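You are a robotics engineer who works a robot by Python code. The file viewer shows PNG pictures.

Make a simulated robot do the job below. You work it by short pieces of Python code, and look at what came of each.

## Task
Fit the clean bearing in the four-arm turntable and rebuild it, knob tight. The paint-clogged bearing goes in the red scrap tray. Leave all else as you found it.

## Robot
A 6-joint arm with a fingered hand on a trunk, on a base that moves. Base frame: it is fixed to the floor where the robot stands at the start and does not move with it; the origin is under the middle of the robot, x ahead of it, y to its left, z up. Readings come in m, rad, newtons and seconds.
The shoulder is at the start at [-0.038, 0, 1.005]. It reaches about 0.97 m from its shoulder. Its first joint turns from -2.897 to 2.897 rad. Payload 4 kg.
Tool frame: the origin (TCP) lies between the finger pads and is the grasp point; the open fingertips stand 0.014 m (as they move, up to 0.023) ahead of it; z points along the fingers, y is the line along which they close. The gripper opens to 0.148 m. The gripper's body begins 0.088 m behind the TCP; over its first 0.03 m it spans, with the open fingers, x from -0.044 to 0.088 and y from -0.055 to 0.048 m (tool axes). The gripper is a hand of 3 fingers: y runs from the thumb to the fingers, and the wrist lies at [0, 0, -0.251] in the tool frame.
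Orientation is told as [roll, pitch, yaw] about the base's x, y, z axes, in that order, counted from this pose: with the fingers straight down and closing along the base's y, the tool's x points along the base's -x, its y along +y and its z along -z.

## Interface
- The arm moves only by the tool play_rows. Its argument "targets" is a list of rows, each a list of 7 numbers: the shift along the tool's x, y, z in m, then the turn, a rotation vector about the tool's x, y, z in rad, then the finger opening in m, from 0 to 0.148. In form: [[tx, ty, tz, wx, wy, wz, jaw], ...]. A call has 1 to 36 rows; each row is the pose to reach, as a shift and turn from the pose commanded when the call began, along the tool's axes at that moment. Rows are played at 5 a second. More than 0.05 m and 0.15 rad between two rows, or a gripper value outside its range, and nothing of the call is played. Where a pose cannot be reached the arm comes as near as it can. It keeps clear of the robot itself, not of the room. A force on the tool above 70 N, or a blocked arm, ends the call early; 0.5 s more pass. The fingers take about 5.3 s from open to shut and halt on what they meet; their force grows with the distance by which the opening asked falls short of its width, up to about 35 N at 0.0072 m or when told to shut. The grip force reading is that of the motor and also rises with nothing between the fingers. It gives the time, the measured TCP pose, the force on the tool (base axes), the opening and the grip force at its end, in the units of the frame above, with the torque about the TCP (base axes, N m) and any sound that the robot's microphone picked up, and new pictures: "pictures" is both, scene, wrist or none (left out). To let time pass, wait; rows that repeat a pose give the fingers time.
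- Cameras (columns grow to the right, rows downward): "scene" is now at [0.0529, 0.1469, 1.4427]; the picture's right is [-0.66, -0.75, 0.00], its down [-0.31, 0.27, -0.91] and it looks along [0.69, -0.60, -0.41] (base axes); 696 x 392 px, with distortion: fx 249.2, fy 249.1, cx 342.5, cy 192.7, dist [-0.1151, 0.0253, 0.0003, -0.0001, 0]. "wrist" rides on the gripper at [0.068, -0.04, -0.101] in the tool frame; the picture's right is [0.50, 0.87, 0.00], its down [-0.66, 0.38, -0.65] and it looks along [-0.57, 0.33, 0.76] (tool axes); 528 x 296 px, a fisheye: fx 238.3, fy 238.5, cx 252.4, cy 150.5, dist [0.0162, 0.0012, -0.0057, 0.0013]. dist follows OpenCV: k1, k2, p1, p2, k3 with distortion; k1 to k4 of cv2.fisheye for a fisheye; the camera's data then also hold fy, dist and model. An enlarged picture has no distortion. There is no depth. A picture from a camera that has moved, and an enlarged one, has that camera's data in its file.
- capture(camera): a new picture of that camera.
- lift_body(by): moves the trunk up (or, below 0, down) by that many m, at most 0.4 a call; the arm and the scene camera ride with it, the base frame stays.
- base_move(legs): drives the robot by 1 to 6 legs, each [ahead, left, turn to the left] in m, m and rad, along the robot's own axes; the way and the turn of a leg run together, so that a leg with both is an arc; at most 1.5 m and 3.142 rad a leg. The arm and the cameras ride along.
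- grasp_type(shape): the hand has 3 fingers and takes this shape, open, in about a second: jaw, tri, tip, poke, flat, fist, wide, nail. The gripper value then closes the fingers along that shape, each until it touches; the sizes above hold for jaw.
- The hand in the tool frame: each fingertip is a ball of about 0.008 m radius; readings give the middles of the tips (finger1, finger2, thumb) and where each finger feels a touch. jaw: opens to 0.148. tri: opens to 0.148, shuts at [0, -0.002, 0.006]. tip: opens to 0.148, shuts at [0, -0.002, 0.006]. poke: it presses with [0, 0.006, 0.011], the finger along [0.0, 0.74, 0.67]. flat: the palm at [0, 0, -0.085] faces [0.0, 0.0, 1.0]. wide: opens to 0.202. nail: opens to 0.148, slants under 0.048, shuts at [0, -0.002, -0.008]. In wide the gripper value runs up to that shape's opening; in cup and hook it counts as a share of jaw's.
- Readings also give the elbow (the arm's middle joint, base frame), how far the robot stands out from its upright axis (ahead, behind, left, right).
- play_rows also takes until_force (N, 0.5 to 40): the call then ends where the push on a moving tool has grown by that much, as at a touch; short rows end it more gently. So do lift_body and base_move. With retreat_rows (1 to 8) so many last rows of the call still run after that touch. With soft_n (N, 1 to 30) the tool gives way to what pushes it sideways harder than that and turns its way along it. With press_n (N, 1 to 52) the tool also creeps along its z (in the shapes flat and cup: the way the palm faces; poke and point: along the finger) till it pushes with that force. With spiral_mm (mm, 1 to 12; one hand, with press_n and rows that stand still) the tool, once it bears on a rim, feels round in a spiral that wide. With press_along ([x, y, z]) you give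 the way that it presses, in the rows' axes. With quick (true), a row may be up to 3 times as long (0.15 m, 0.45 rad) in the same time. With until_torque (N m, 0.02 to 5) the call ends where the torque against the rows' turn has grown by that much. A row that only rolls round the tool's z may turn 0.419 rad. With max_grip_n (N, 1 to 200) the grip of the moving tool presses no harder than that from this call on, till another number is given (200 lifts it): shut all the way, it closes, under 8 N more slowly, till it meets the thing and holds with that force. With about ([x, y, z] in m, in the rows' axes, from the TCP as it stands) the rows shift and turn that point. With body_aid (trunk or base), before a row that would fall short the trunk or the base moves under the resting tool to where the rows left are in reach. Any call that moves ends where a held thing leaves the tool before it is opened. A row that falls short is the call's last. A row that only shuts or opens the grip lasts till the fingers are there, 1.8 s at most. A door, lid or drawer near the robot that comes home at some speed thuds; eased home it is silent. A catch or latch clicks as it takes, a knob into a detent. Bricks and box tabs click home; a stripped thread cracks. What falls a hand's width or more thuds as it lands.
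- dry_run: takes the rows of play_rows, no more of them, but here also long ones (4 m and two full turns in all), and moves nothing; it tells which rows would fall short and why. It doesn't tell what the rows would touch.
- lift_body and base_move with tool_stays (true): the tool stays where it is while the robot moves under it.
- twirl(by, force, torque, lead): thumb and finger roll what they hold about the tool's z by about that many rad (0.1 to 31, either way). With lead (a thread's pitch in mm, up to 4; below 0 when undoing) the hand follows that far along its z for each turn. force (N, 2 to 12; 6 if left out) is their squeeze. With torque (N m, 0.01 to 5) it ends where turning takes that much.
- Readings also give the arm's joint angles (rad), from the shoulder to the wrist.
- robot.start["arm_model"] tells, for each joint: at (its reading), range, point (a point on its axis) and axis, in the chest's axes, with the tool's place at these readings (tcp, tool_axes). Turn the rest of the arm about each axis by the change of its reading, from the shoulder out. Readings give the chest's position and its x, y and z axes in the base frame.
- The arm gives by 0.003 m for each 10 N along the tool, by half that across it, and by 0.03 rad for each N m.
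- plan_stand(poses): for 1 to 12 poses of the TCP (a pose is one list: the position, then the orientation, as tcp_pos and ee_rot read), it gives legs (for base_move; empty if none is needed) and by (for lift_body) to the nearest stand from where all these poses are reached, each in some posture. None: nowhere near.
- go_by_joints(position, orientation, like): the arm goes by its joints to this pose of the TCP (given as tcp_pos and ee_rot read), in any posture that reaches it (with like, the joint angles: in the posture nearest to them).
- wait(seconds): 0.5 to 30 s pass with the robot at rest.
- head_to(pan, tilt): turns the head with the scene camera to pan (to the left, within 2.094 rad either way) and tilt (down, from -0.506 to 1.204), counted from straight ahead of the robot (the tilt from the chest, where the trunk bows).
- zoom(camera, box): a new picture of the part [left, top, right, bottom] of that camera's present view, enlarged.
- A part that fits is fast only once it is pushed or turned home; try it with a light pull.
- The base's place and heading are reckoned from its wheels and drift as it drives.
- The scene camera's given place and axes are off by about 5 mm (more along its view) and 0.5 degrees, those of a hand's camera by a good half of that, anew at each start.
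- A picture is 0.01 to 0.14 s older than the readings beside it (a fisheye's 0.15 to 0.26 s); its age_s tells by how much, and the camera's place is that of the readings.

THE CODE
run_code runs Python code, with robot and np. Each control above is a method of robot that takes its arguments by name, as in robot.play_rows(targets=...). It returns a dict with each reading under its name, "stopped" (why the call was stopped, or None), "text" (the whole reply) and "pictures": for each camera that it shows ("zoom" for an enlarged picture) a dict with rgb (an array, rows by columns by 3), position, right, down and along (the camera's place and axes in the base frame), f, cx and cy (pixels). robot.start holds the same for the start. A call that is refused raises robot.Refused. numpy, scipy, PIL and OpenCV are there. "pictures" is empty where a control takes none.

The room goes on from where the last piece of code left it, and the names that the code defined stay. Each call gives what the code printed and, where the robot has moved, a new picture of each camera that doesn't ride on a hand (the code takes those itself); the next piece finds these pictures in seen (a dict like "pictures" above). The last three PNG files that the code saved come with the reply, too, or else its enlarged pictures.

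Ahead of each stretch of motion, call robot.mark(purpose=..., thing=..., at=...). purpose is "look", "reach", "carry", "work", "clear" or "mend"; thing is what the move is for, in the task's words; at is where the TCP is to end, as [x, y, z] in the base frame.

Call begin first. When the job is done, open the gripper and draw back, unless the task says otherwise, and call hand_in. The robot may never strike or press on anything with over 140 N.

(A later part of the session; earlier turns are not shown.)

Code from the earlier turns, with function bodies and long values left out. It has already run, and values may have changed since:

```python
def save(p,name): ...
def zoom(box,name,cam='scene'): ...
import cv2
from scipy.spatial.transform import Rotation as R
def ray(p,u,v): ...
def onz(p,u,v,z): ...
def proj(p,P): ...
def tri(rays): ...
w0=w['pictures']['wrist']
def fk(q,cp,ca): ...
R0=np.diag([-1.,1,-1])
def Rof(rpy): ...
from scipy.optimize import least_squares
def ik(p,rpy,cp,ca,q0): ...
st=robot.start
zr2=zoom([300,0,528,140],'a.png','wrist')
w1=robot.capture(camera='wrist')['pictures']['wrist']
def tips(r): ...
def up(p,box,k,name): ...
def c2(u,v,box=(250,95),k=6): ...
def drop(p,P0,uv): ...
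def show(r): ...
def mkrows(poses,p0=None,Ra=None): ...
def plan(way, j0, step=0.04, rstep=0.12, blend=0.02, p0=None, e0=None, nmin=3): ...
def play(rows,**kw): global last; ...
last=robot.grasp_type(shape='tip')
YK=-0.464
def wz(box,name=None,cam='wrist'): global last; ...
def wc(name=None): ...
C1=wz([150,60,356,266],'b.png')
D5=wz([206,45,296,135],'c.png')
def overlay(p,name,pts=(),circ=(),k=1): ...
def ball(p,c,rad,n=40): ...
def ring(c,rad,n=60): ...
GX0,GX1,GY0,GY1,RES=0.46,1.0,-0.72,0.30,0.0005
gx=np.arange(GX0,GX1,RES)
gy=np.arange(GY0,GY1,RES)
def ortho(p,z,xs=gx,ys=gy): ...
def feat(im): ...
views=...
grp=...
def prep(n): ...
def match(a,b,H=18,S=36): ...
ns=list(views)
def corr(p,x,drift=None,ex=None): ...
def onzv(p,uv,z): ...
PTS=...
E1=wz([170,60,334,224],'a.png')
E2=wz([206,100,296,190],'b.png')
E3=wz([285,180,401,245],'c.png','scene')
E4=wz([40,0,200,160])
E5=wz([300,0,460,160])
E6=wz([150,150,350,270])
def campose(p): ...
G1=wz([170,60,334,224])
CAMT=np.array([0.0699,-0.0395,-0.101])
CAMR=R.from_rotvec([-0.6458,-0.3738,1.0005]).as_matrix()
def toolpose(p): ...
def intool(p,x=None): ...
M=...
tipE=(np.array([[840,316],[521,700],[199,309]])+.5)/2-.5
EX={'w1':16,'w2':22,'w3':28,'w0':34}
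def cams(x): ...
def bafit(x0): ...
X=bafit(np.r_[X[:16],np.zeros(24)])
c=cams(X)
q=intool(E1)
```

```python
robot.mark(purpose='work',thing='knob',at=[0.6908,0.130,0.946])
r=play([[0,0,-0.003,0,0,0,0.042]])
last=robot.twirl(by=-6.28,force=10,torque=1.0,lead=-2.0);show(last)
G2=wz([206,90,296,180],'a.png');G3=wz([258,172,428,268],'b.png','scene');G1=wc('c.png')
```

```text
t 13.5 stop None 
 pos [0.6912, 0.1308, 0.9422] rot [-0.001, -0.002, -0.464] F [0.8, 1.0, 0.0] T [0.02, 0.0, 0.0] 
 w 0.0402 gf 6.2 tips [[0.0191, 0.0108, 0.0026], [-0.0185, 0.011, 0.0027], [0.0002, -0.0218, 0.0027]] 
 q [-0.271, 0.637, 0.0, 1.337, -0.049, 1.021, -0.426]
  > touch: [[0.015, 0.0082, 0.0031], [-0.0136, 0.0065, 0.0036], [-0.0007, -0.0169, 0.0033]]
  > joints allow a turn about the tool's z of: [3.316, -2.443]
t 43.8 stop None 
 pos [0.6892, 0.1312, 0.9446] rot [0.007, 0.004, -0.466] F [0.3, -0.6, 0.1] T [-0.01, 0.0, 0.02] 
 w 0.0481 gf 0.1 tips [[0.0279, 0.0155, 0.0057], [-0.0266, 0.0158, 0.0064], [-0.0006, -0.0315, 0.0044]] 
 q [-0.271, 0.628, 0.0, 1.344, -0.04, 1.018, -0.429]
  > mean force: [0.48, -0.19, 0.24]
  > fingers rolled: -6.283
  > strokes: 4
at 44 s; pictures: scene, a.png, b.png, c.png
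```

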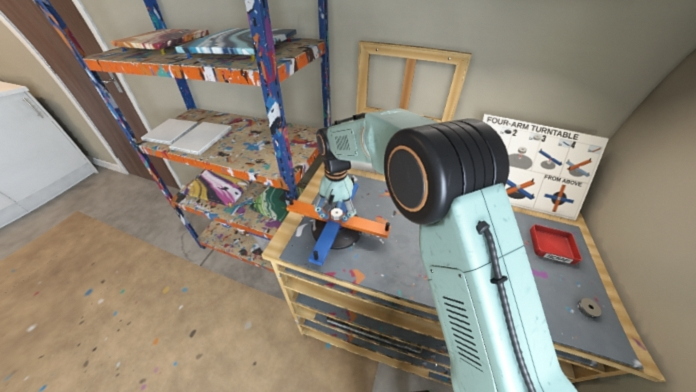

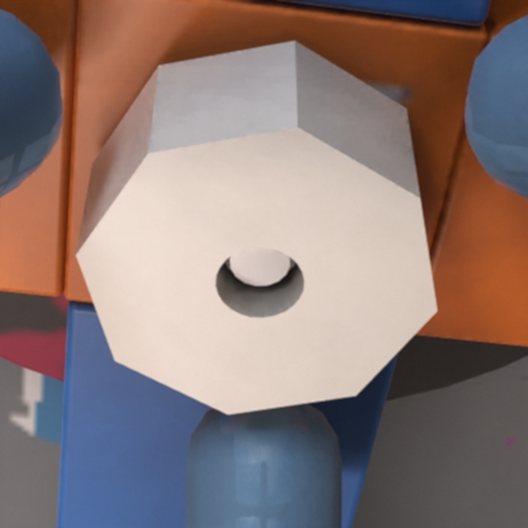

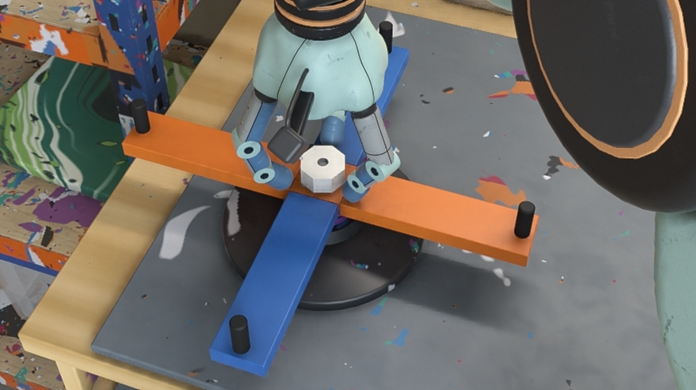

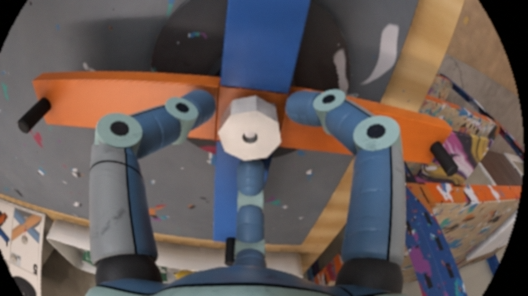

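```python
import time
t0=time.time()
robot.mark(purpose='work',thing='knob',at=[0.6905,0.130,0.949])
last=robot.twirl(by=-18.85,force=8,lead=-1.25);show(last);print(time.time()-t0)
G2=wz([206,90,296,180],'a.png');G3=wz([285,180,401,245],'b.png','scene');G1=wc('c.png')
print(toolpose(G2)[0])
```

```text
t 95.9 stop it has come off its thread and is still held 
 pos [0.692, 0.1305, 0.9499] rot [0.005, -0.005, 1.635] F [-1.5, -0.2, -1.4] T [-0.01, 0.01, 0.02] 
 w 0.029 gf 7.5 tips [[0.02, 0.0126, 0.0047], [-0.0192, 0.0107, 0.0064], [-0.0003, -0.0215, 0.0064]] 
 q [-0.267, 0.628, 0.0, 1.325, -0.037, 1.044, -2.536]
  > touch: [[0.0158, 0.0073, 0.0054], [-0.0148, 0.0062, 0.0062], [-0.0005, -0.0159, 0.0062]]
  > fingers rolled: -14.661
  > strokes: 6
  > stopped: it has come off its thread and is still held
57.409903049468994
[0.6903 0.1316 0.9508]
at 96 s; pictures: scene, a.png, b.png, c.png
```

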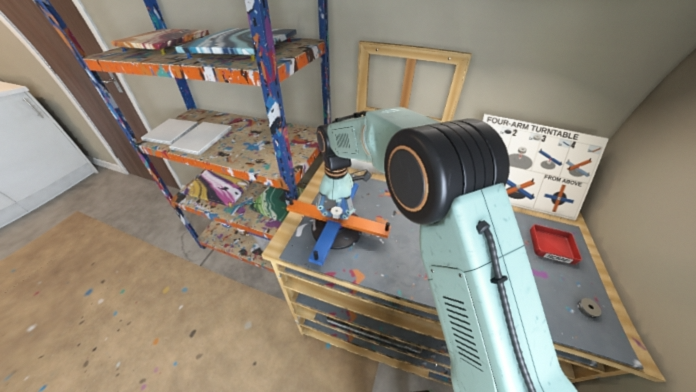

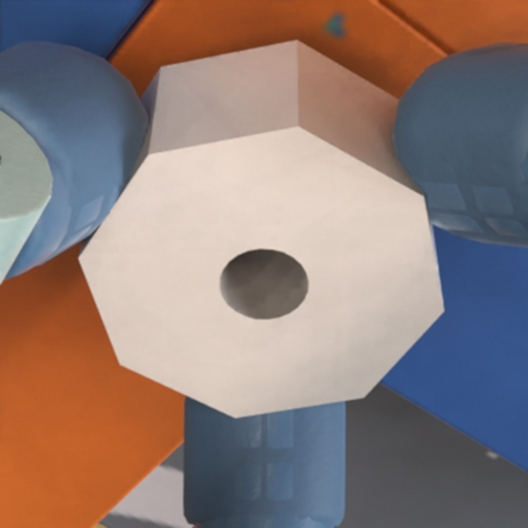

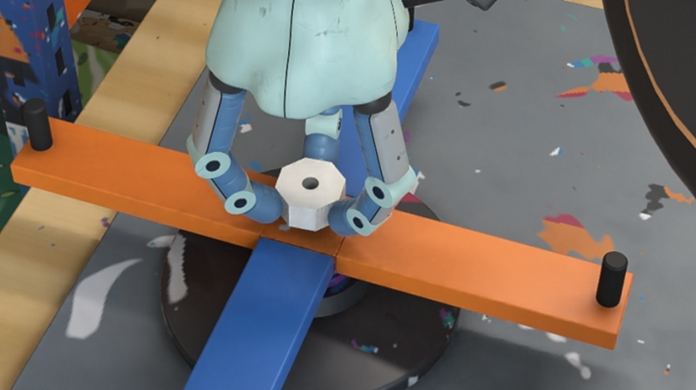

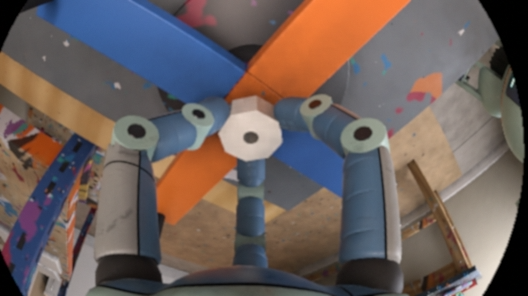

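```python
H1=wz([150,0,310,100]);H2=wz([350,20,480,150])
q=intool(G2)
for zz in (-0.004,-0.003,-0.002):
    Kv=np.array([onz(q,u,v,zz) for u,v in [(298,127),(423,195),(443,311),(364,398),(235,417),(120,364),(80,258),(148,154)]]);print(zz,Kv.mean(0),np.linalg.norm(Kv-Kv.mean(0),axis=1).mean())
KG=G2
def here():
    p,Rt=toolpose(wc());return p,R.from_matrix(Rt@R0).as_euler('xyz')
KN=np.array([0.575,-0.045])
robot.mark(purpose='carry',thing='knob',at=[KN[0],KN[1],0.885])
p0,e0=here();print(p0,e0)
r=play([[0,0,-z,0,0,0,0.02] for z in (0.003,0.007,0.012,0.018)],max_grip_n=10,until_force=8)
G2=wz([206,70,316,180],'a.png');G3=wz([285,180,401,245],'b.png','scene')
```

```text
-0.004 [ 0.0008 -0.0009 -0.004 ] 0.017689209218931086
-0.003 [ 0.0001 -0.0005 -0.003 ] 0.017862708733893482
-0.002 [-0.0006 -0.0001 -0.002 ] 0.01803620824885588
[0.6903 0.1316 0.9508] [ 0.0059 -0.0049  1.6346]
t 97.2 stop None 
 pos [0.6898, 0.132, 0.9694] rot [0.005, -0.005, 1.635] F [-1.0, 0.2, -0.5] T [0.0, -0.01, 0.02] 
 w 0.029 gf 7.0 tips [[0.0182, 0.0111, 0.0049], [-0.0162, 0.0096, 0.0061], [-0.0004, -0.0196, 0.0056]] 
 q [-0.271, 0.607, 0.0, 1.307, -0.037, 1.084, -2.534]
  > touch: [[0.0184, 0.007, 0.013], [-0.013, 0.0091, 0.014], [0.0001, -0.0138, 0.006]]
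  > joints allow a turn about the tool's z of: [5.411, -0.349]
at 97 s; pictures: scene, a.png, b.png
```

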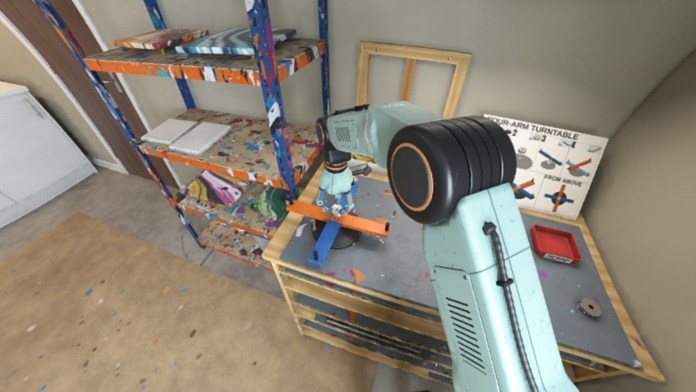

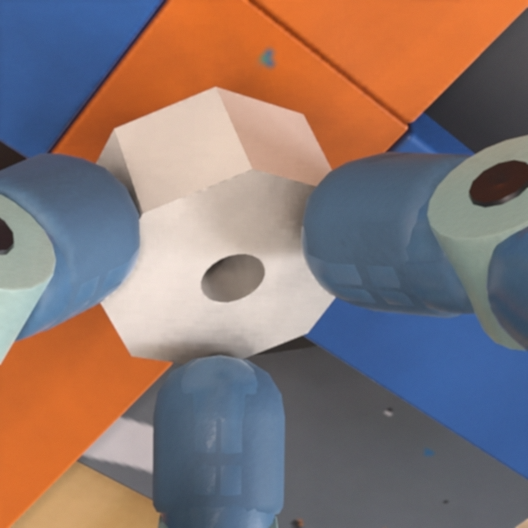

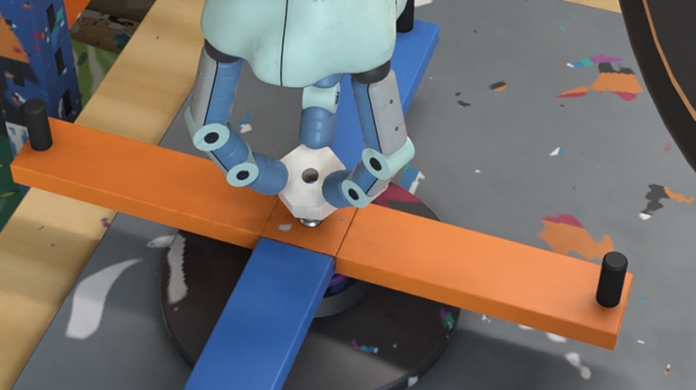

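```python
def knobpts(x,Rk=0.018,Hk=0.016):
    t=np.arange(8)*np.pi/4;top=np.stack([Rk*np.cos(t),Rk*np.sin(t),0*t],1)
    Rm=R.from_rotvec([x[3],x[4],0]).as_matrix()@R.from_rotvec([0,0,x[5]]).as_matrix()
    return top@Rm.T+x[:3],(top+[0,0,Hk])@Rm.T+x[:3],Rm
def fitknob(p,top,bot,hole,x0=None):
    q=intool(p)
    def f(x):
        T,B,_=knobpts(x);o=[proj(q,T[k])-uv for k,uv in top.items()]+[proj(q,B[k])-uv for k,uv in bot.items()]+[proj(q,x[:3])-hole]
        return np.concatenate(o)
    s=least_squares(f,[0,0,0,0,0,-0.45] if x0 is None else x0);print('knob top in tool',s.x[:3],'tilt',s.x[3:5],'ang',s.x[5],'rms',s.fun.std());return s.x
xk0=fitknob(KG,dict(enumerate([(298,127),(423,195),(443,311),(364,398),(235,417),(120,364),(80,258),(148,154)])),{0:(297,40),7:(161,67)},(264,284))
xk=fitknob(G2,{0:(250,169),7:(141,214),5:(132,355),3:(307,336)},{0:(216,87),1:(304,114),7:(114,130)},(233,277.5))
p,Rt=toolpose(G2);T,B,Rm=knobpts(xk)
print('tcp',p,'top',p+Rt@T.mean(0),'bottom',p+Rt@B.mean(0),'axis up',-Rt@Rm[:,2])
pk,Rk=toolpose(KG);print('before: top',pk+Rk@xk0[:3])
print('tips',p+np.array(last['fingertips'])@Rt.T)
print(robot.capture(camera='wrist').keys())
G2b=wz([206,70,316,180],'a.png');G3=wz([285,180,401,245],None,'scene');up(G3,(230,100,390,260),6,'b.png')
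```

```text
knob top in tool [-0.0006 -0.0002 -0.002 ] tilt [-0.0065 -0.004 ] ang -0.3572721360709466 rms 0.5797757385457315
knob top in tool [0.0006 0.0016 0.009 ] tilt [0.324  0.0269] ang -0.441722055326706 rms 0.9356393381064382
tcp [0.6895 0.1329 0.9701] top [0.6879 0.1322 0.9611] bottom [0.6929 0.1321 0.9459] axis up [-0.3135  0.0035  0.9496]
before: top [0.6904 0.1322 0.9528]
tips [[0.6796 0.1141 0.9652]
 [0.6789 0.1485 0.9641]
 [0.709  0.1346 0.9643]]
dict_keys(['stopped', 'text', 'taken', 'pictures'])
at 97 s; pictures: a.png, b.png
```

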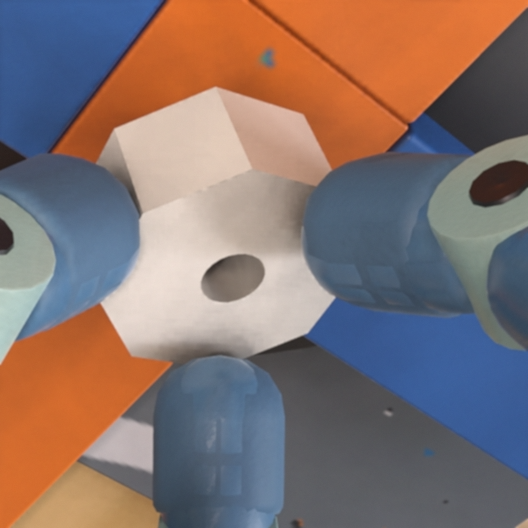

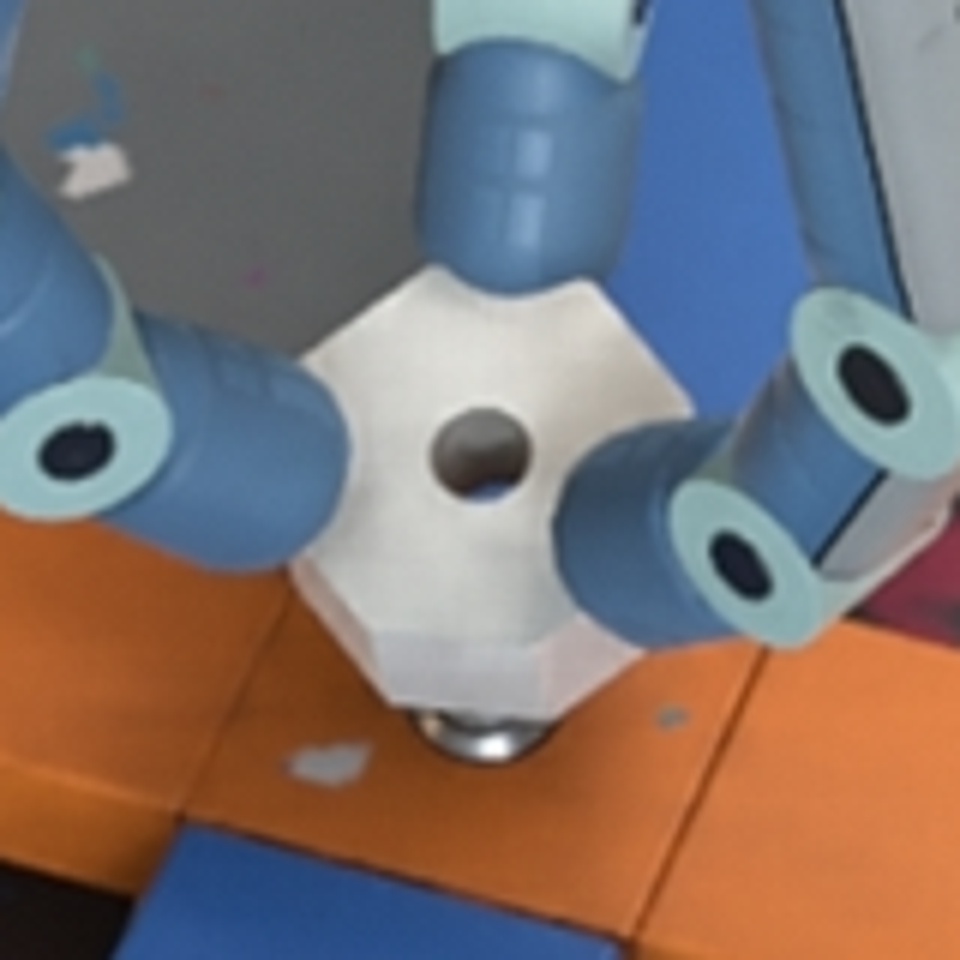

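```python
ZM=float(X[15]);CV=cams(X)
REF={}
def prep2(p):
    im,m=ortho(p,ZM);f,bg=feat(im);grey=(np.ptp(bg,axis=2)<0.25)&m&(bg.mean(2)>np.log(60))
    return f,cv2.erode(grey.astype('u1'),np.ones((31,31),'u1'))>0
for n in ['A1','A3','B1','B3','zt','zs','D1','D3','D4']: REF[n]=prep2(CV[n])
def match2(A,B,H=14,S=12):
    fa,ma=A;fb,mb=B;m=ma&mb
    if m.sum()<100: return []
    e=cv2.GaussianBlur(np.linalg.norm(fa,axis=2),(0,0),3)
    pk=(e==cv2.dilate(e,np.ones((25,25),'u1')))&(e>0.08)&m;out=[]
    for i,j in zip(*np.nonzero(pk)):
        if min(i,j)<H+S or i>=len(gx)-H-S or j>=len(gy)-H-S: continue
        c=cv2.matchTemplate(fb[i-H-S:i+H+S+1,j-H-S:j+H+S+1],fa[i-H:i+H+1,j-H:j+H+1],cv2.TM_CCOEFF_NORMED)
        k=np.unravel_index(c.argmax(),c.shape)
        if c[k]<0.88 or min(k)==0 or max(k)==2*S: continue
        sub=lambda l,m_,r_:0.5*(l-r_)/(l-2*m_+r_)
        di=k[0]-S+sub(*c[k[0]-1:k[0]+2,k[1]]);dj=k[1]-S+sub(*c[k[0],k[1]-1:k[1]+2])
        Pa=np.array([gx[i],gy[j],ZM]);out.append((Pa,Pa+[di*RES,dj*RES,0]))
    return out
def localise(boxes=([30,0,190,160],[170,0,330,160],[310,0,470,160],[150,130,350,270])):
    obs=[]
    for b in boxes:
        p=wz(list(b));q=corr(p,X[6:12]);A=prep2(q)
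        mm=[m for n in REF for m in match2(A,REF[n])]
        if mm: obs.append((p,np.atleast_2d(proj(q,[m[0] for m in mm])),np.array([m[1] for m in mm])))
    def f(ex):
        return np.concatenate([((onzv(corr(p,X[6:12],None,ex),uv,ZM)-P_)[:,:2]/0.0006).ravel() for p,uv,P_ in obs]+[ex/np.r_[[.001]*3,[.002]*3]])
    s=least_squares(f,np.zeros(6),loss='soft_l1',x_scale=.001);ex=s.x
    t,Rt=toolpose(p);dR=R.from_rotvec(ex[3:]).as_matrix();o=np.array(p['position'])
    t2=o+ex[:3]+dR@(t-o)
    print('loc n',sum(len(o_[1]) for o_ in obs),'ex',ex,'med',round(np.median(abs(s.fun))*.6,3),'tcp rep',t,'true',t2,'rpy',R.from_matrix(dR@Rt@R0).as_euler('xyz'))
    return t2,dR@Rt,ex
t,Rt,ex=localise()
PIN=np.array([0.6904,0.1300,0.9425])
print('knob top',t+Rt@T.mean(0),'bottom',t+Rt@B.mean(0))
q=corr(G2,X[6:12],None,ex)
print('mark',onz(q,267,57,0.9268),onz(CV['D5'],373,177,0.9268),'corner',onz(q,408,123,0.9268),onz(CV['D5'],142,88,0.9268),onz(CV['D5'],436,131,0.9268))
qs=corr(G3,X[:6]);print('knob top, two cameras',tri([ray(qs,230+482.5/6-.5,100+455.5/6-.5),ray(q,233,277.5)]))
overlay(q,'a.png',[ring(PIN,0.0031),ring(t+Rt@B.mean(0),0.0044)])
```

```text
loc n 27 ex [ 0.0009 -0.0026 -0.0004 -0.     -0.0004 -0.0006] med 0.065 tcp rep [0.6895 0.1329 0.9701] true [0.6905 0.1303 0.9696] rpy [ 0.0056 -0.0031  1.6338]
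knob top [0.6888 0.1296 0.9607] bottom [0.6938 0.1296 0.9455]
mark [0.6929 0.1145 0.9268] [0.6795 0.1445 0.9268] corner [0.6694 0.1111 0.9268] [0.6693 0.1114 0.9268] [0.6723 0.1526 0.9268]
knob top, two cameras (array([0.6889, 0.1293, 0.9608]), [np.float64(3.090878357757367e-05), np.float64(3.090878357768057e-05)])
at 97 s; pictures: a.png
```

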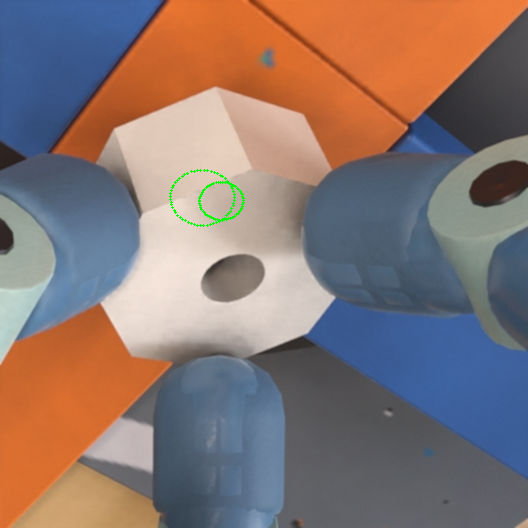

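```python
def rigid_rows(t,Rt,piv,steps,jaw):
    # steps: (world shift of pivot, world rotvec)
    out=[]
    for k,(d,rv) in enumerate(steps):
        dR=R.from_rotvec(rv).as_matrix();tn=piv+d+dR@(t-piv)
        out.append([float(x) for x in np.r_[Rt.T@(tn-t),Rt.T@np.array(rv),jaw[k] if np.ndim(jaw) else jaw]])
    return out
kb=t+Rt@B.mean(0);ax=-Rt@Rm[:,2];rv=np.cross(ax,[0,0,1]);rv=rv/np.linalg.norm(rv)*np.arccos(ax[2])
d=np.r_[PIN[:2]-kb[:2],-0.001]
steps=[(d*a,rv*b) for a,b in zip([.2,.5,.8,1,1,1,1,1],[.06,.18,.33,.5,.67,.82,.94,1])]
rows=rigid_rows(t,Rt,kb,steps,0.02);print(robot.dry_run(targets=rows)['text'])
robot.mark(purpose='mend',thing='knob',at=[0.695,0.130,0.96])
r=play(rows)
t,Rt,ex=localise()
G2=wz([206,70,316,180],'a.png');G3=wz([285,180,401,245],None,'scene');up(G3,(230,100,390,260),6,'b.png')
print('knob top',t+Rt@T.mean(0),'bottom',t+Rt@B.mean(0))
```

```text
every row is in reach
fingertips at the last pose, as now bent (base frame): [[0.683, 0.113, 0.967], [0.682, 0.147, 0.968], [0.711, 0.133, 0.958]]
t 99.1 stop None 
 pos [0.6934, 0.1304, 0.9698] rot [0.324, -0.029, 1.63] F [-0.2, 0.0, 0.0] T [0.04, 0.01, 0.0] 
 w 0.0283 gf 7.2 tips [[0.0182, 0.0111, 0.0049], [-0.0162, 0.0096, 0.0061], [-0.0004, -0.0188, 0.0046]] 
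 q [-0.19, 0.833, 0.0, 0.908, 0.154, 1.52, -2.655]
  > touch: [[0.0185, 0.0075, 0.0127], [-0.0144, 0.0092, 0.0144], [-0.0004, -0.0138, 0.007]]
  > joints allow a turn about the tool's z of: [5.585, -0.349]
loc n 14 ex [ 0.0012 -0.0013 -0.0003 -0.0003 -0.0043 -0.0004] med 0.173 tcp rep [0.6933 0.1312 0.9689] true [0.6949 0.1299 0.9682] rpy [ 0.3195 -0.0278  1.6322]
knob top [0.6905 0.1292 0.9603] bottom [0.6906 0.1292 0.9443]
at 99 s; pictures: scene, a.png, b.png
```

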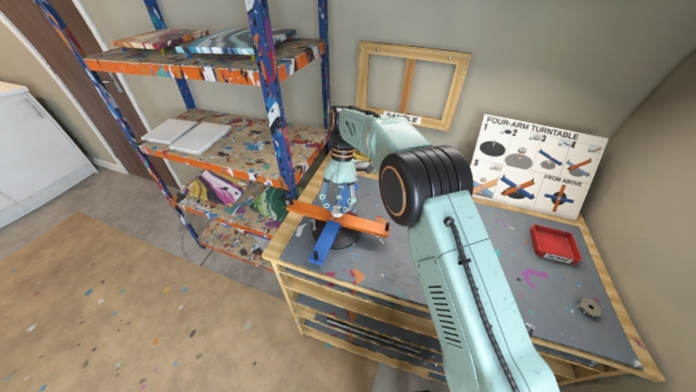

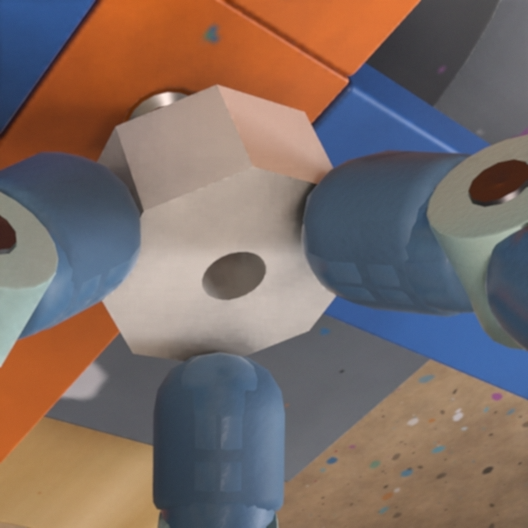

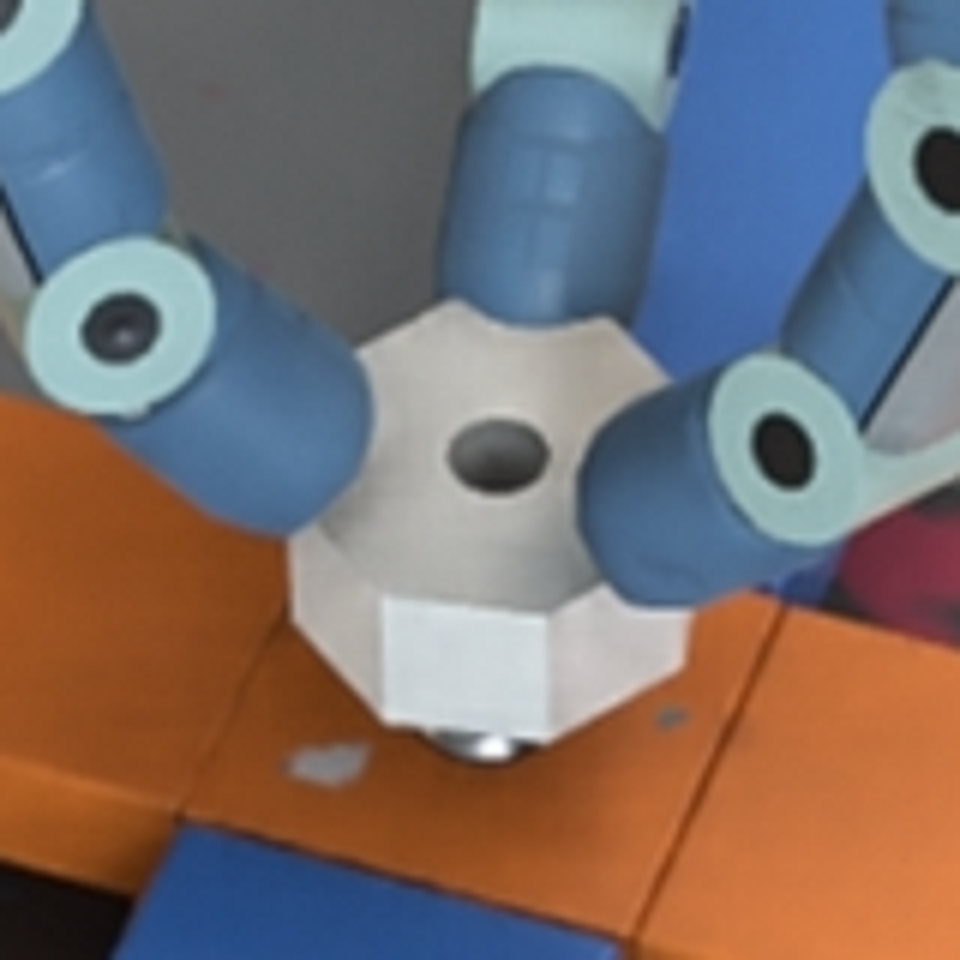

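```python
kb=t+Rt@B.mean(0)
rows=rigid_rows(t,Rt,kb,[(np.array([0,0.0007,-z]),np.zeros(3)) for z in (0.001,0.003,0.005,0.007,0.009,0.0105)],0.02)
r=play(rows,until_force=3)
t,Rt,ex=localise()
G2=wz([206,70,316,180],'a.png');G3=wz([285,180,401,245],None,'scene');up(G3,(230,100,390,260),6,'b.png')
print('knob top',t+Rt@T.mean(0),'bottom',t+Rt@B.mean(0))
```

```text
t 100.8 stop None 
 pos [0.6932, 0.132, 0.958] rot [0.321, -0.028, 1.631] F [2.8, 1.1, -0.6] T [-0.03, -0.03, 0.03] 
 w 0.0281 gf 8.9 tips [[0.0172, 0.0099, 0.0053], [-0.0156, 0.0081, 0.0055], [-0.0008, -0.0205, 0.005]] 
 q [-0.192, 0.845, 0.0, 0.918, 0.154, 1.497, -2.656]
  > touch: [[0.0176, 0.0061, 0.0134], [-0.0148, 0.0079, 0.0132], [-0.0004, -0.0153, 0.0068]]
  > joints allow a turn about the tool's z of: [5.585, -0.349]
loc n 13 ex [ 0.0009 -0.0015  0.0006 -0.      0.0006 -0.001 ] med 0.18 tcp rep [0.6934 0.1325 0.9566] true [0.6944 0.1311 0.9572] rpy [ 0.3217 -0.0271  1.6305]
knob top [0.69   0.1304 0.9493] bottom [0.69   0.1304 0.9333]
at 101 s; pictures: scene, a.png, b.png
```

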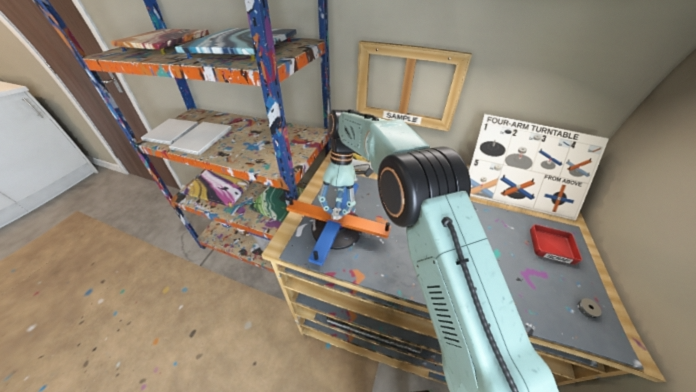

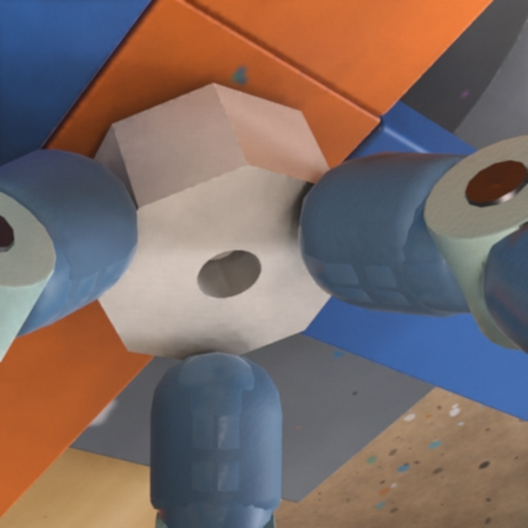

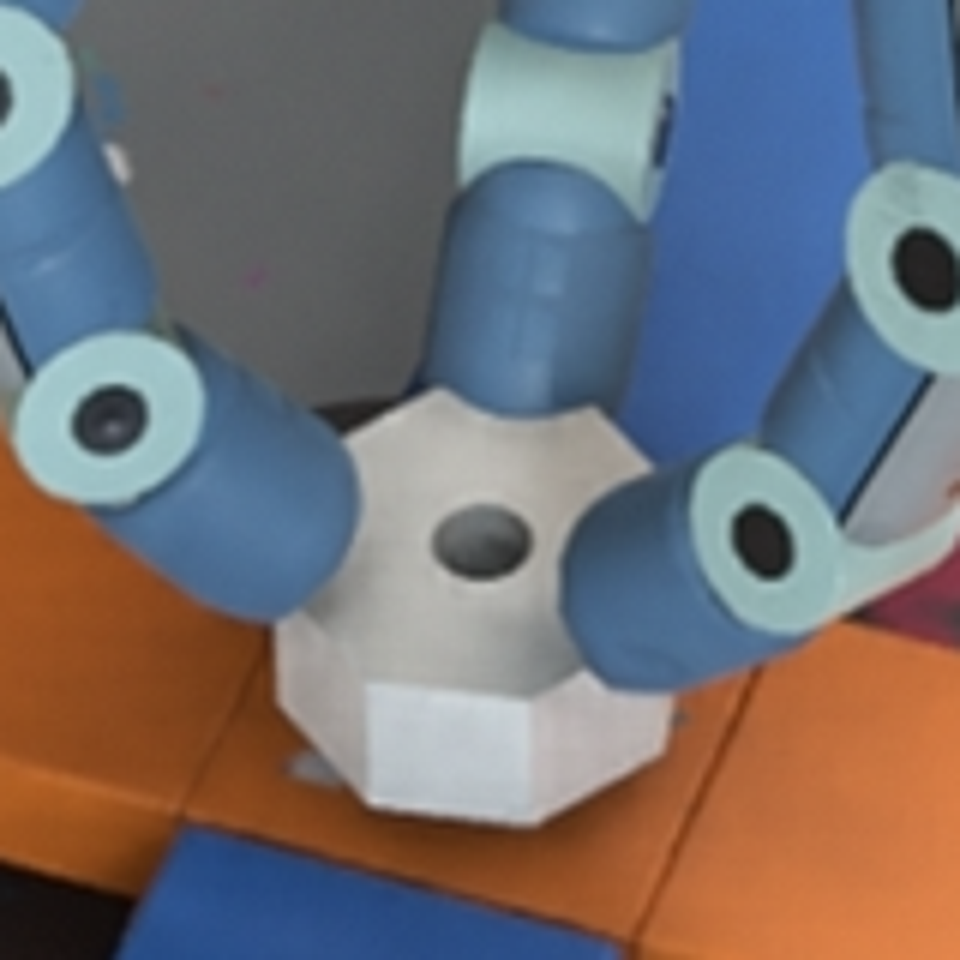

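```python
def rpy(Rt): return R.from_matrix(Rt@R0).as_euler('xyz')
robot.mark(purpose='mend',thing='knob',at=[PIN[0],PIN[1],0.9445])
e=rpy(Rt);tc=t-np.array([2.8,1.1,0])*0.00015
pl=[(tc,e,0.05)]+plan([([PIN[0],PIN[1],0.9445],[0,0,1.66],0.05)],0.05,step=0.02,rstep=0.08,p0=tc,e0=e)
r=play(mkrows(pl,tc,Rt))
t,Rt,ex=localise()
G2=wz([206,90,296,180],'a.png');G3=wz([285,180,401,245],'b.png','scene')
```

```text
t 103.4 stop None 
 pos [0.6909, 0.1316, 0.9447] rot [0.006, -0.002, 1.658] F [0.3, -0.1, -0.1] T [0.01, 0.0, 0.01] 
 w 0.0512 gf 0.1 tips [[0.0283, 0.0154, 0.0056], [-0.0291, 0.0157, 0.0056], [0.0, -0.0329, 0.006]] 
 q [-0.269, 0.637, 0.0, 1.326, -0.04, 1.035, -2.557]
  > joints allow a turn about the tool's z of: [5.411, -0.349]
loc n 16 ex [ 0.0011 -0.0022 -0.0012 -0.0032  0.0072 -0.0053] med 0.225 tcp rep [0.6887 0.1316 0.9462] true [0.6895 0.1294 0.9451] rpy [ 0.0118 -0.0004  1.6539]
at 103 s; pictures: scene, a.png, b.png
```

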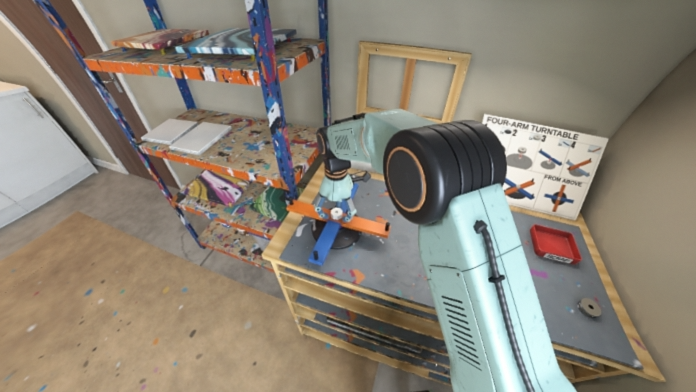

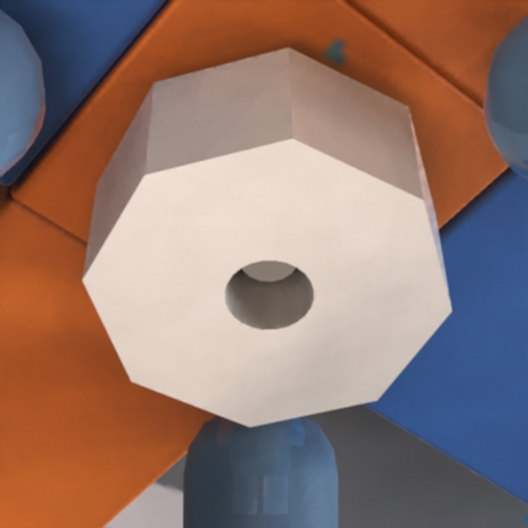

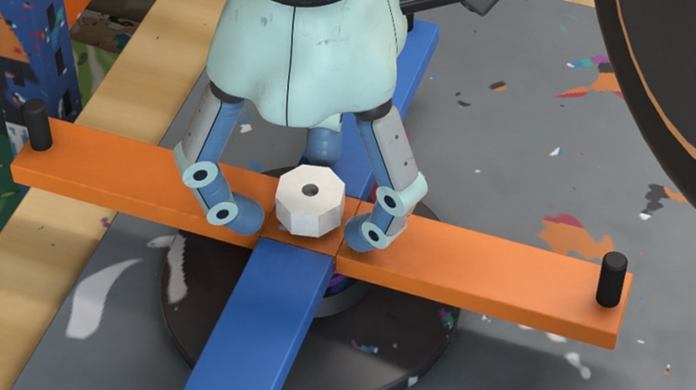

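```python
xk=fitknob(G2,dict(enumerate([(293,138),(422,198),(452,311),(378,400),(251,427),(132,382),(82,279),(145,175)])),{0:(289,47),7:(155,81)},(269,294.5))
r=play([[0.0,0.0,0,0,0,0,0.02]]*2)
G2=wz([206,90,296,180],'a.png');G3=wz([285,180,401,245],'b.png','scene')
```

```text
knob top in tool [-0.0006  0.0005 -0.0032] tilt [0.0183 0.0049] ang -0.417299165144219 rms 0.7086024729799232
t 104.5 stop None 
 pos [0.6897, 0.1321, 0.9446] rot [0.008, 0.0, 1.658] F [-0.4, -0.6, -0.2] T [-0.01, 0.03, 0.0] 
 w 0.0308 gf 10.0 tips [[0.0201, 0.0116, 0.0046], [-0.0188, 0.012, 0.0059], [0.0001, -0.0203, 0.0056]] 
 q [-0.269, 0.639, 0.0, 1.328, -0.038, 1.037, -2.557]
  > mean force: [-0.87, 0.22, 0.08]
  > touch: [[0.0163, 0.0078, 0.0049], [-0.0167, 0.0081, 0.0058], [-0.0006, -0.0157, 0.0048]]
  > joints allow a turn about the tool's z of: [5.411, -0.349]
at 105 s; pictures: scene, a.png, b.png
```

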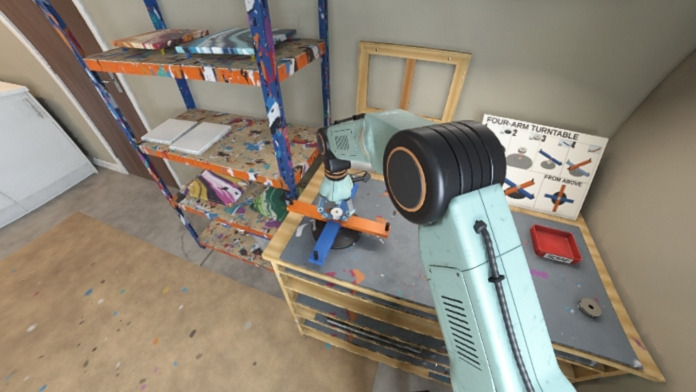

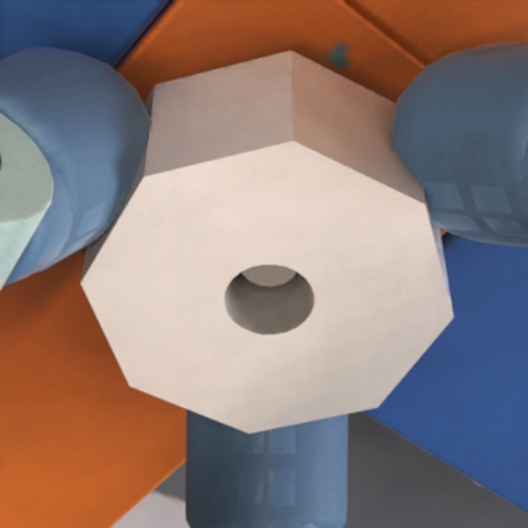

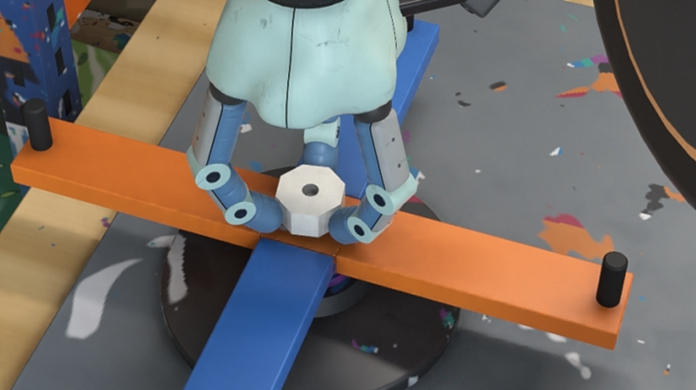

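```python
robot.mark(purpose='carry',thing='knob',at=[KN[0],KN[1],0.884])
def wrows(ds,jaw):
    Rt=Rof(last['ee_rot']);return [[float(x) for x in np.r_[Rt.T@np.array(d,float),0,0,0,jaw]] for d in ds]
def shift(a,b,box):
    l,t_,r_,b_=box;c=cv2.matchTemplate(b['rgb'],a['rgb'][t_:b_,l:r_],cv2.TM_CCOEFF_NORMED);k=np.unravel_index(c.argmax(),c.shape);return k[1]-l,k[0]-t_,c.max()
Gk=G2
r=play(wrows([(0,0,z) for z in (0.002,0.005,0.008)],0.02),until_force=3)
G2=wz([206,90,296,180],'a.png');sh=shift(Gk,G2,(210,250,330,350));print(sh)
G3=wz([285,180,401,245],'b.png','scene')
```

```text
t 105.5 stop stopped in row 3: the force on the tool changed by as much as was asked; the commanded pose now lies on the row's line, as far along as the tool got 
 pos [0.6902, 0.1313, 0.9449] rot [0.006, 0.0, 1.658] F [0.0, -0.2, -0.4] T [0.0, 0.0, 0.03] 
 w 0.0312 gf 9.8 tips [[0.0188, 0.0112, 0.0047], [-0.0195, 0.0112, 0.0064], [-0.0001, -0.0222, 0.0054]] 
 q [-0.269, 0.637, 0.0, 1.328, -0.04, 1.035, -2.555]
  > touch: [[0.0149, 0.0082, 0.0049], [-0.0159, 0.0066, 0.0058], [0.0003, -0.0163, 0.0053]]
  > joints allow a turn about the tool's z of: [5.585, -0.349]
  > stopped in row 3: the force on the tool changed by as much as was asked; the commanded pose now lies on the row's line, as far along as the tool got
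(np.int64(-3), np.int64(1), np.float32(0.9846227))
at 106 s; pictures: scene, a.png, b.png
```

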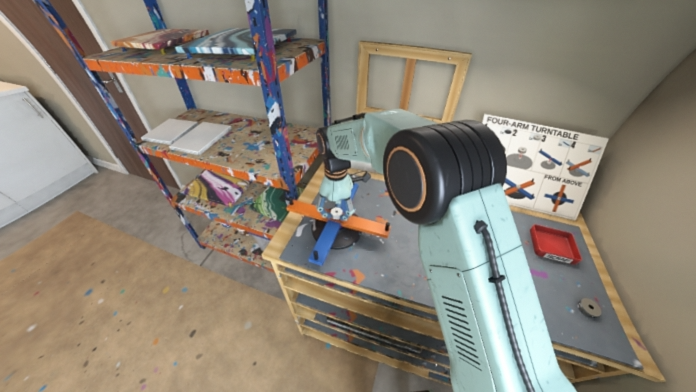

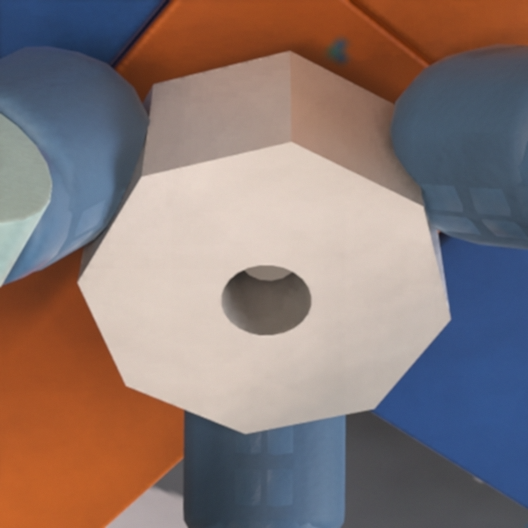

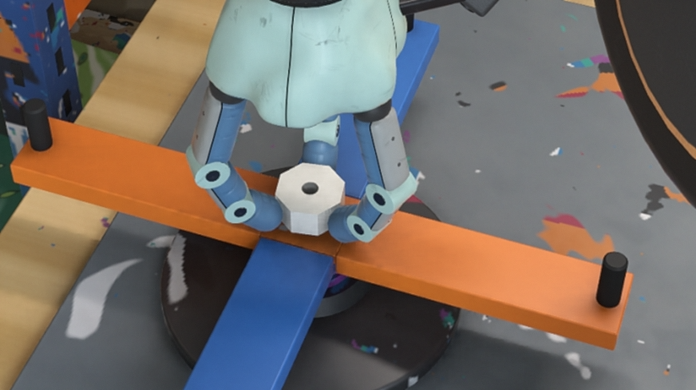

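```python
print('turntable shift px',shift(E3,G3,(560,240,650,360)),shift(E3,G3,(150,230,200,330)),'mat',shift(E3,G3,(50,250,150,350)))
Rt=Rof(last['ee_rot'])
rows=[[float(x) for x in np.r_[Rt.T@np.array([0,0,z]),0,0,a,0.02]] for z,a in [(0.0002,-0.1),(0.0005,-0.2),(0.0015,-0.27),(0.003,-0.3),(0.005,-0.32),(0.007,-0.33)]]
r=play(rows,until_force=4)
G2=wz([206,90,296,180],'a.png');sh=shift(Gk,G2,(210,250,330,350));print(sh)
G3=wz([285,180,401,245],'b.png','scene')
```

```text
turntable shift px (np.int64(0), np.int64(0), np.float32(0.9945185)) (np.int64(0), np.int64(0), np.float32(0.99852043)) mat (np.int64(0), np.int64(0), np.float32(0.99900883))
t 107.0 stop None 
 pos [0.6896, 0.1308, 0.9524] rot [0.003, -0.004, 1.99] F [-0.4, 1.7, 1.0] T [-0.02, 0.04, 0.0] 
 w 0.0314 gf 10.2 tips [[0.0188, 0.0112, 0.0047], [-0.0195, 0.0112, 0.0064], [-0.0001, -0.0222, 0.0054]] 
 q [-0.269, 0.627, 0.0, 1.326, -0.042, 1.045, -2.887]
  > touch: [[0.015, 0.0068, 0.0055], [-0.0161, 0.0062, 0.0057], [-0.0002, -0.0169, 0.0057]]
  > joints allow a turn about the tool's z of: [5.76, 0.0]
(np.int64(-8), np.int64(1), np.float32(0.97076476))
at 107 s; pictures: scene, a.png, b.png
```

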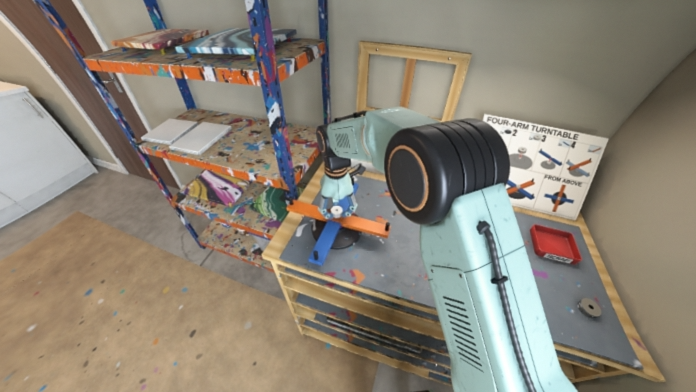

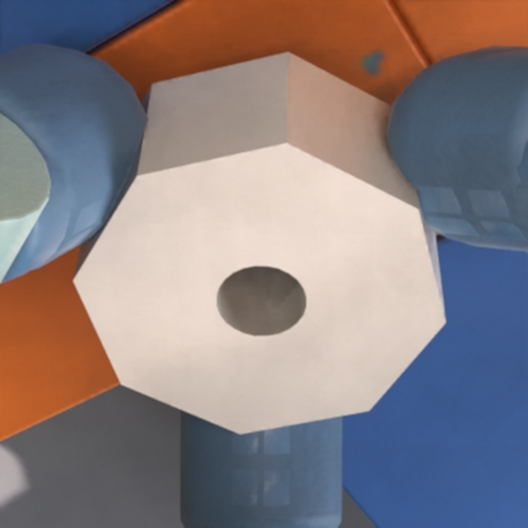

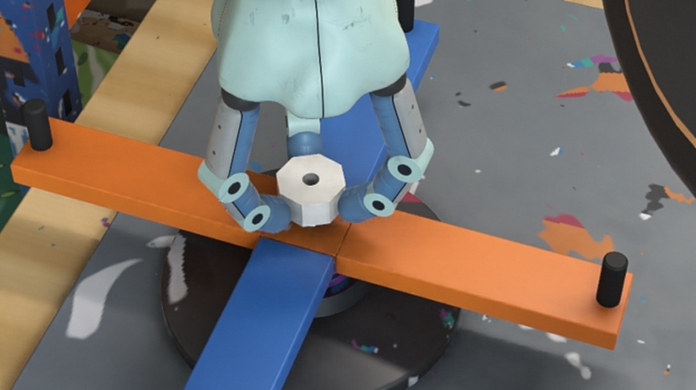

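```python
r=play(wrows([(0,0.0006,z) for z in (0.002,0.006,0.011)],0.02),until_force=4)
G2=wz([206,90,296,180],'a.png');sh=shift(Gk,G2,(210,250,330,350));print(sh)
if r['stopped'] is None and abs(sh[1])<8 and sh[2]>0.9:
    p0,e0=here()
    YN=0.0
    pl=plan([([p0[0],p0[1],0.985],[0,0,1.8],0.02),([KN[0],KN[1],0.975],[0,0,0.3],0.02),([KN[0],KN[1],0.895],[0,0,YN],0.02)],0.02,step=0.03,rstep=0.13,blend=0.02,p0=p0,e0=e0)
    r=play(mkrows(pl,p0,Rof(e0)))
    t,Rt,ex=localise()
    G2=wz([206,90,296,180],'a.png');print(shift(Gk,G2,(210,250,330,350)))
    S1=wz([285,180,401,245],None,'scene');up(S1,(230,120,390,280),6,'b.png')
```

```text
t 108.1 stop None 
 pos [0.6907, 0.1312, 0.9642] rot [0.003, -0.004, 1.99] F [-0.1, -0.4, -0.2] T [-0.05, -0.03, 0.03] 
 w 0.0314 gf 9.8 tips [[0.0188, 0.0112, 0.0047], [-0.0202, 0.0117, 0.006], [-0.0001, -0.0222, 0.0054]] 
 q [-0.271, 0.611, 0.0, 1.318, -0.042, 1.07, -2.885]
  > touch: [[0.0165, 0.0076, 0.0042], [-0.0161, 0.0075, 0.0047], [0.0002, -0.017, 0.0051]]
  > joints allow a turn about the tool's z of: [5.76, 0.0]
(np.int64(-8), np.int64(-1), np.float32(0.9688421))
t 112.3 stop None 
 pos [0.5771, -0.0438, 0.8925] rot [0.0, 0.0, 0.003] F [1.2, -0.6, 0.0] T [0.01, -0.01, 0.01] 
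 w 0.0312 gf 10.7 tips [[0.0202, 0.0098, 0.0057], [-0.0186, 0.0096, 0.005], [0.0004, -0.0234, 0.0047]] 
 q [-0.093, 0.323, 0.0, 2.122, -0.026, 0.546, -1.072]
  > touch: [[0.0161, 0.0073, 0.0051], [-0.0169, 0.0056, 0.0052], [-0.0003, -0.0172, 0.0049]]
  > joints allow a turn about the tool's z of: [4.014, -1.92]
loc n 34 ex [ 0.0004  0.     -0.0002 -0.0008  0.0025  0.0012] med 0.098 tcp rep [ 0.5777 -0.0438  0.8919] true [ 0.5778 -0.0437  0.8916] rpy [-0.0008  0.0048  0.0016]
(np.int64(-13), np.int64(-7), np.float32(0.95407146))
at 112 s; pictures: scene, a.png, b.png
```

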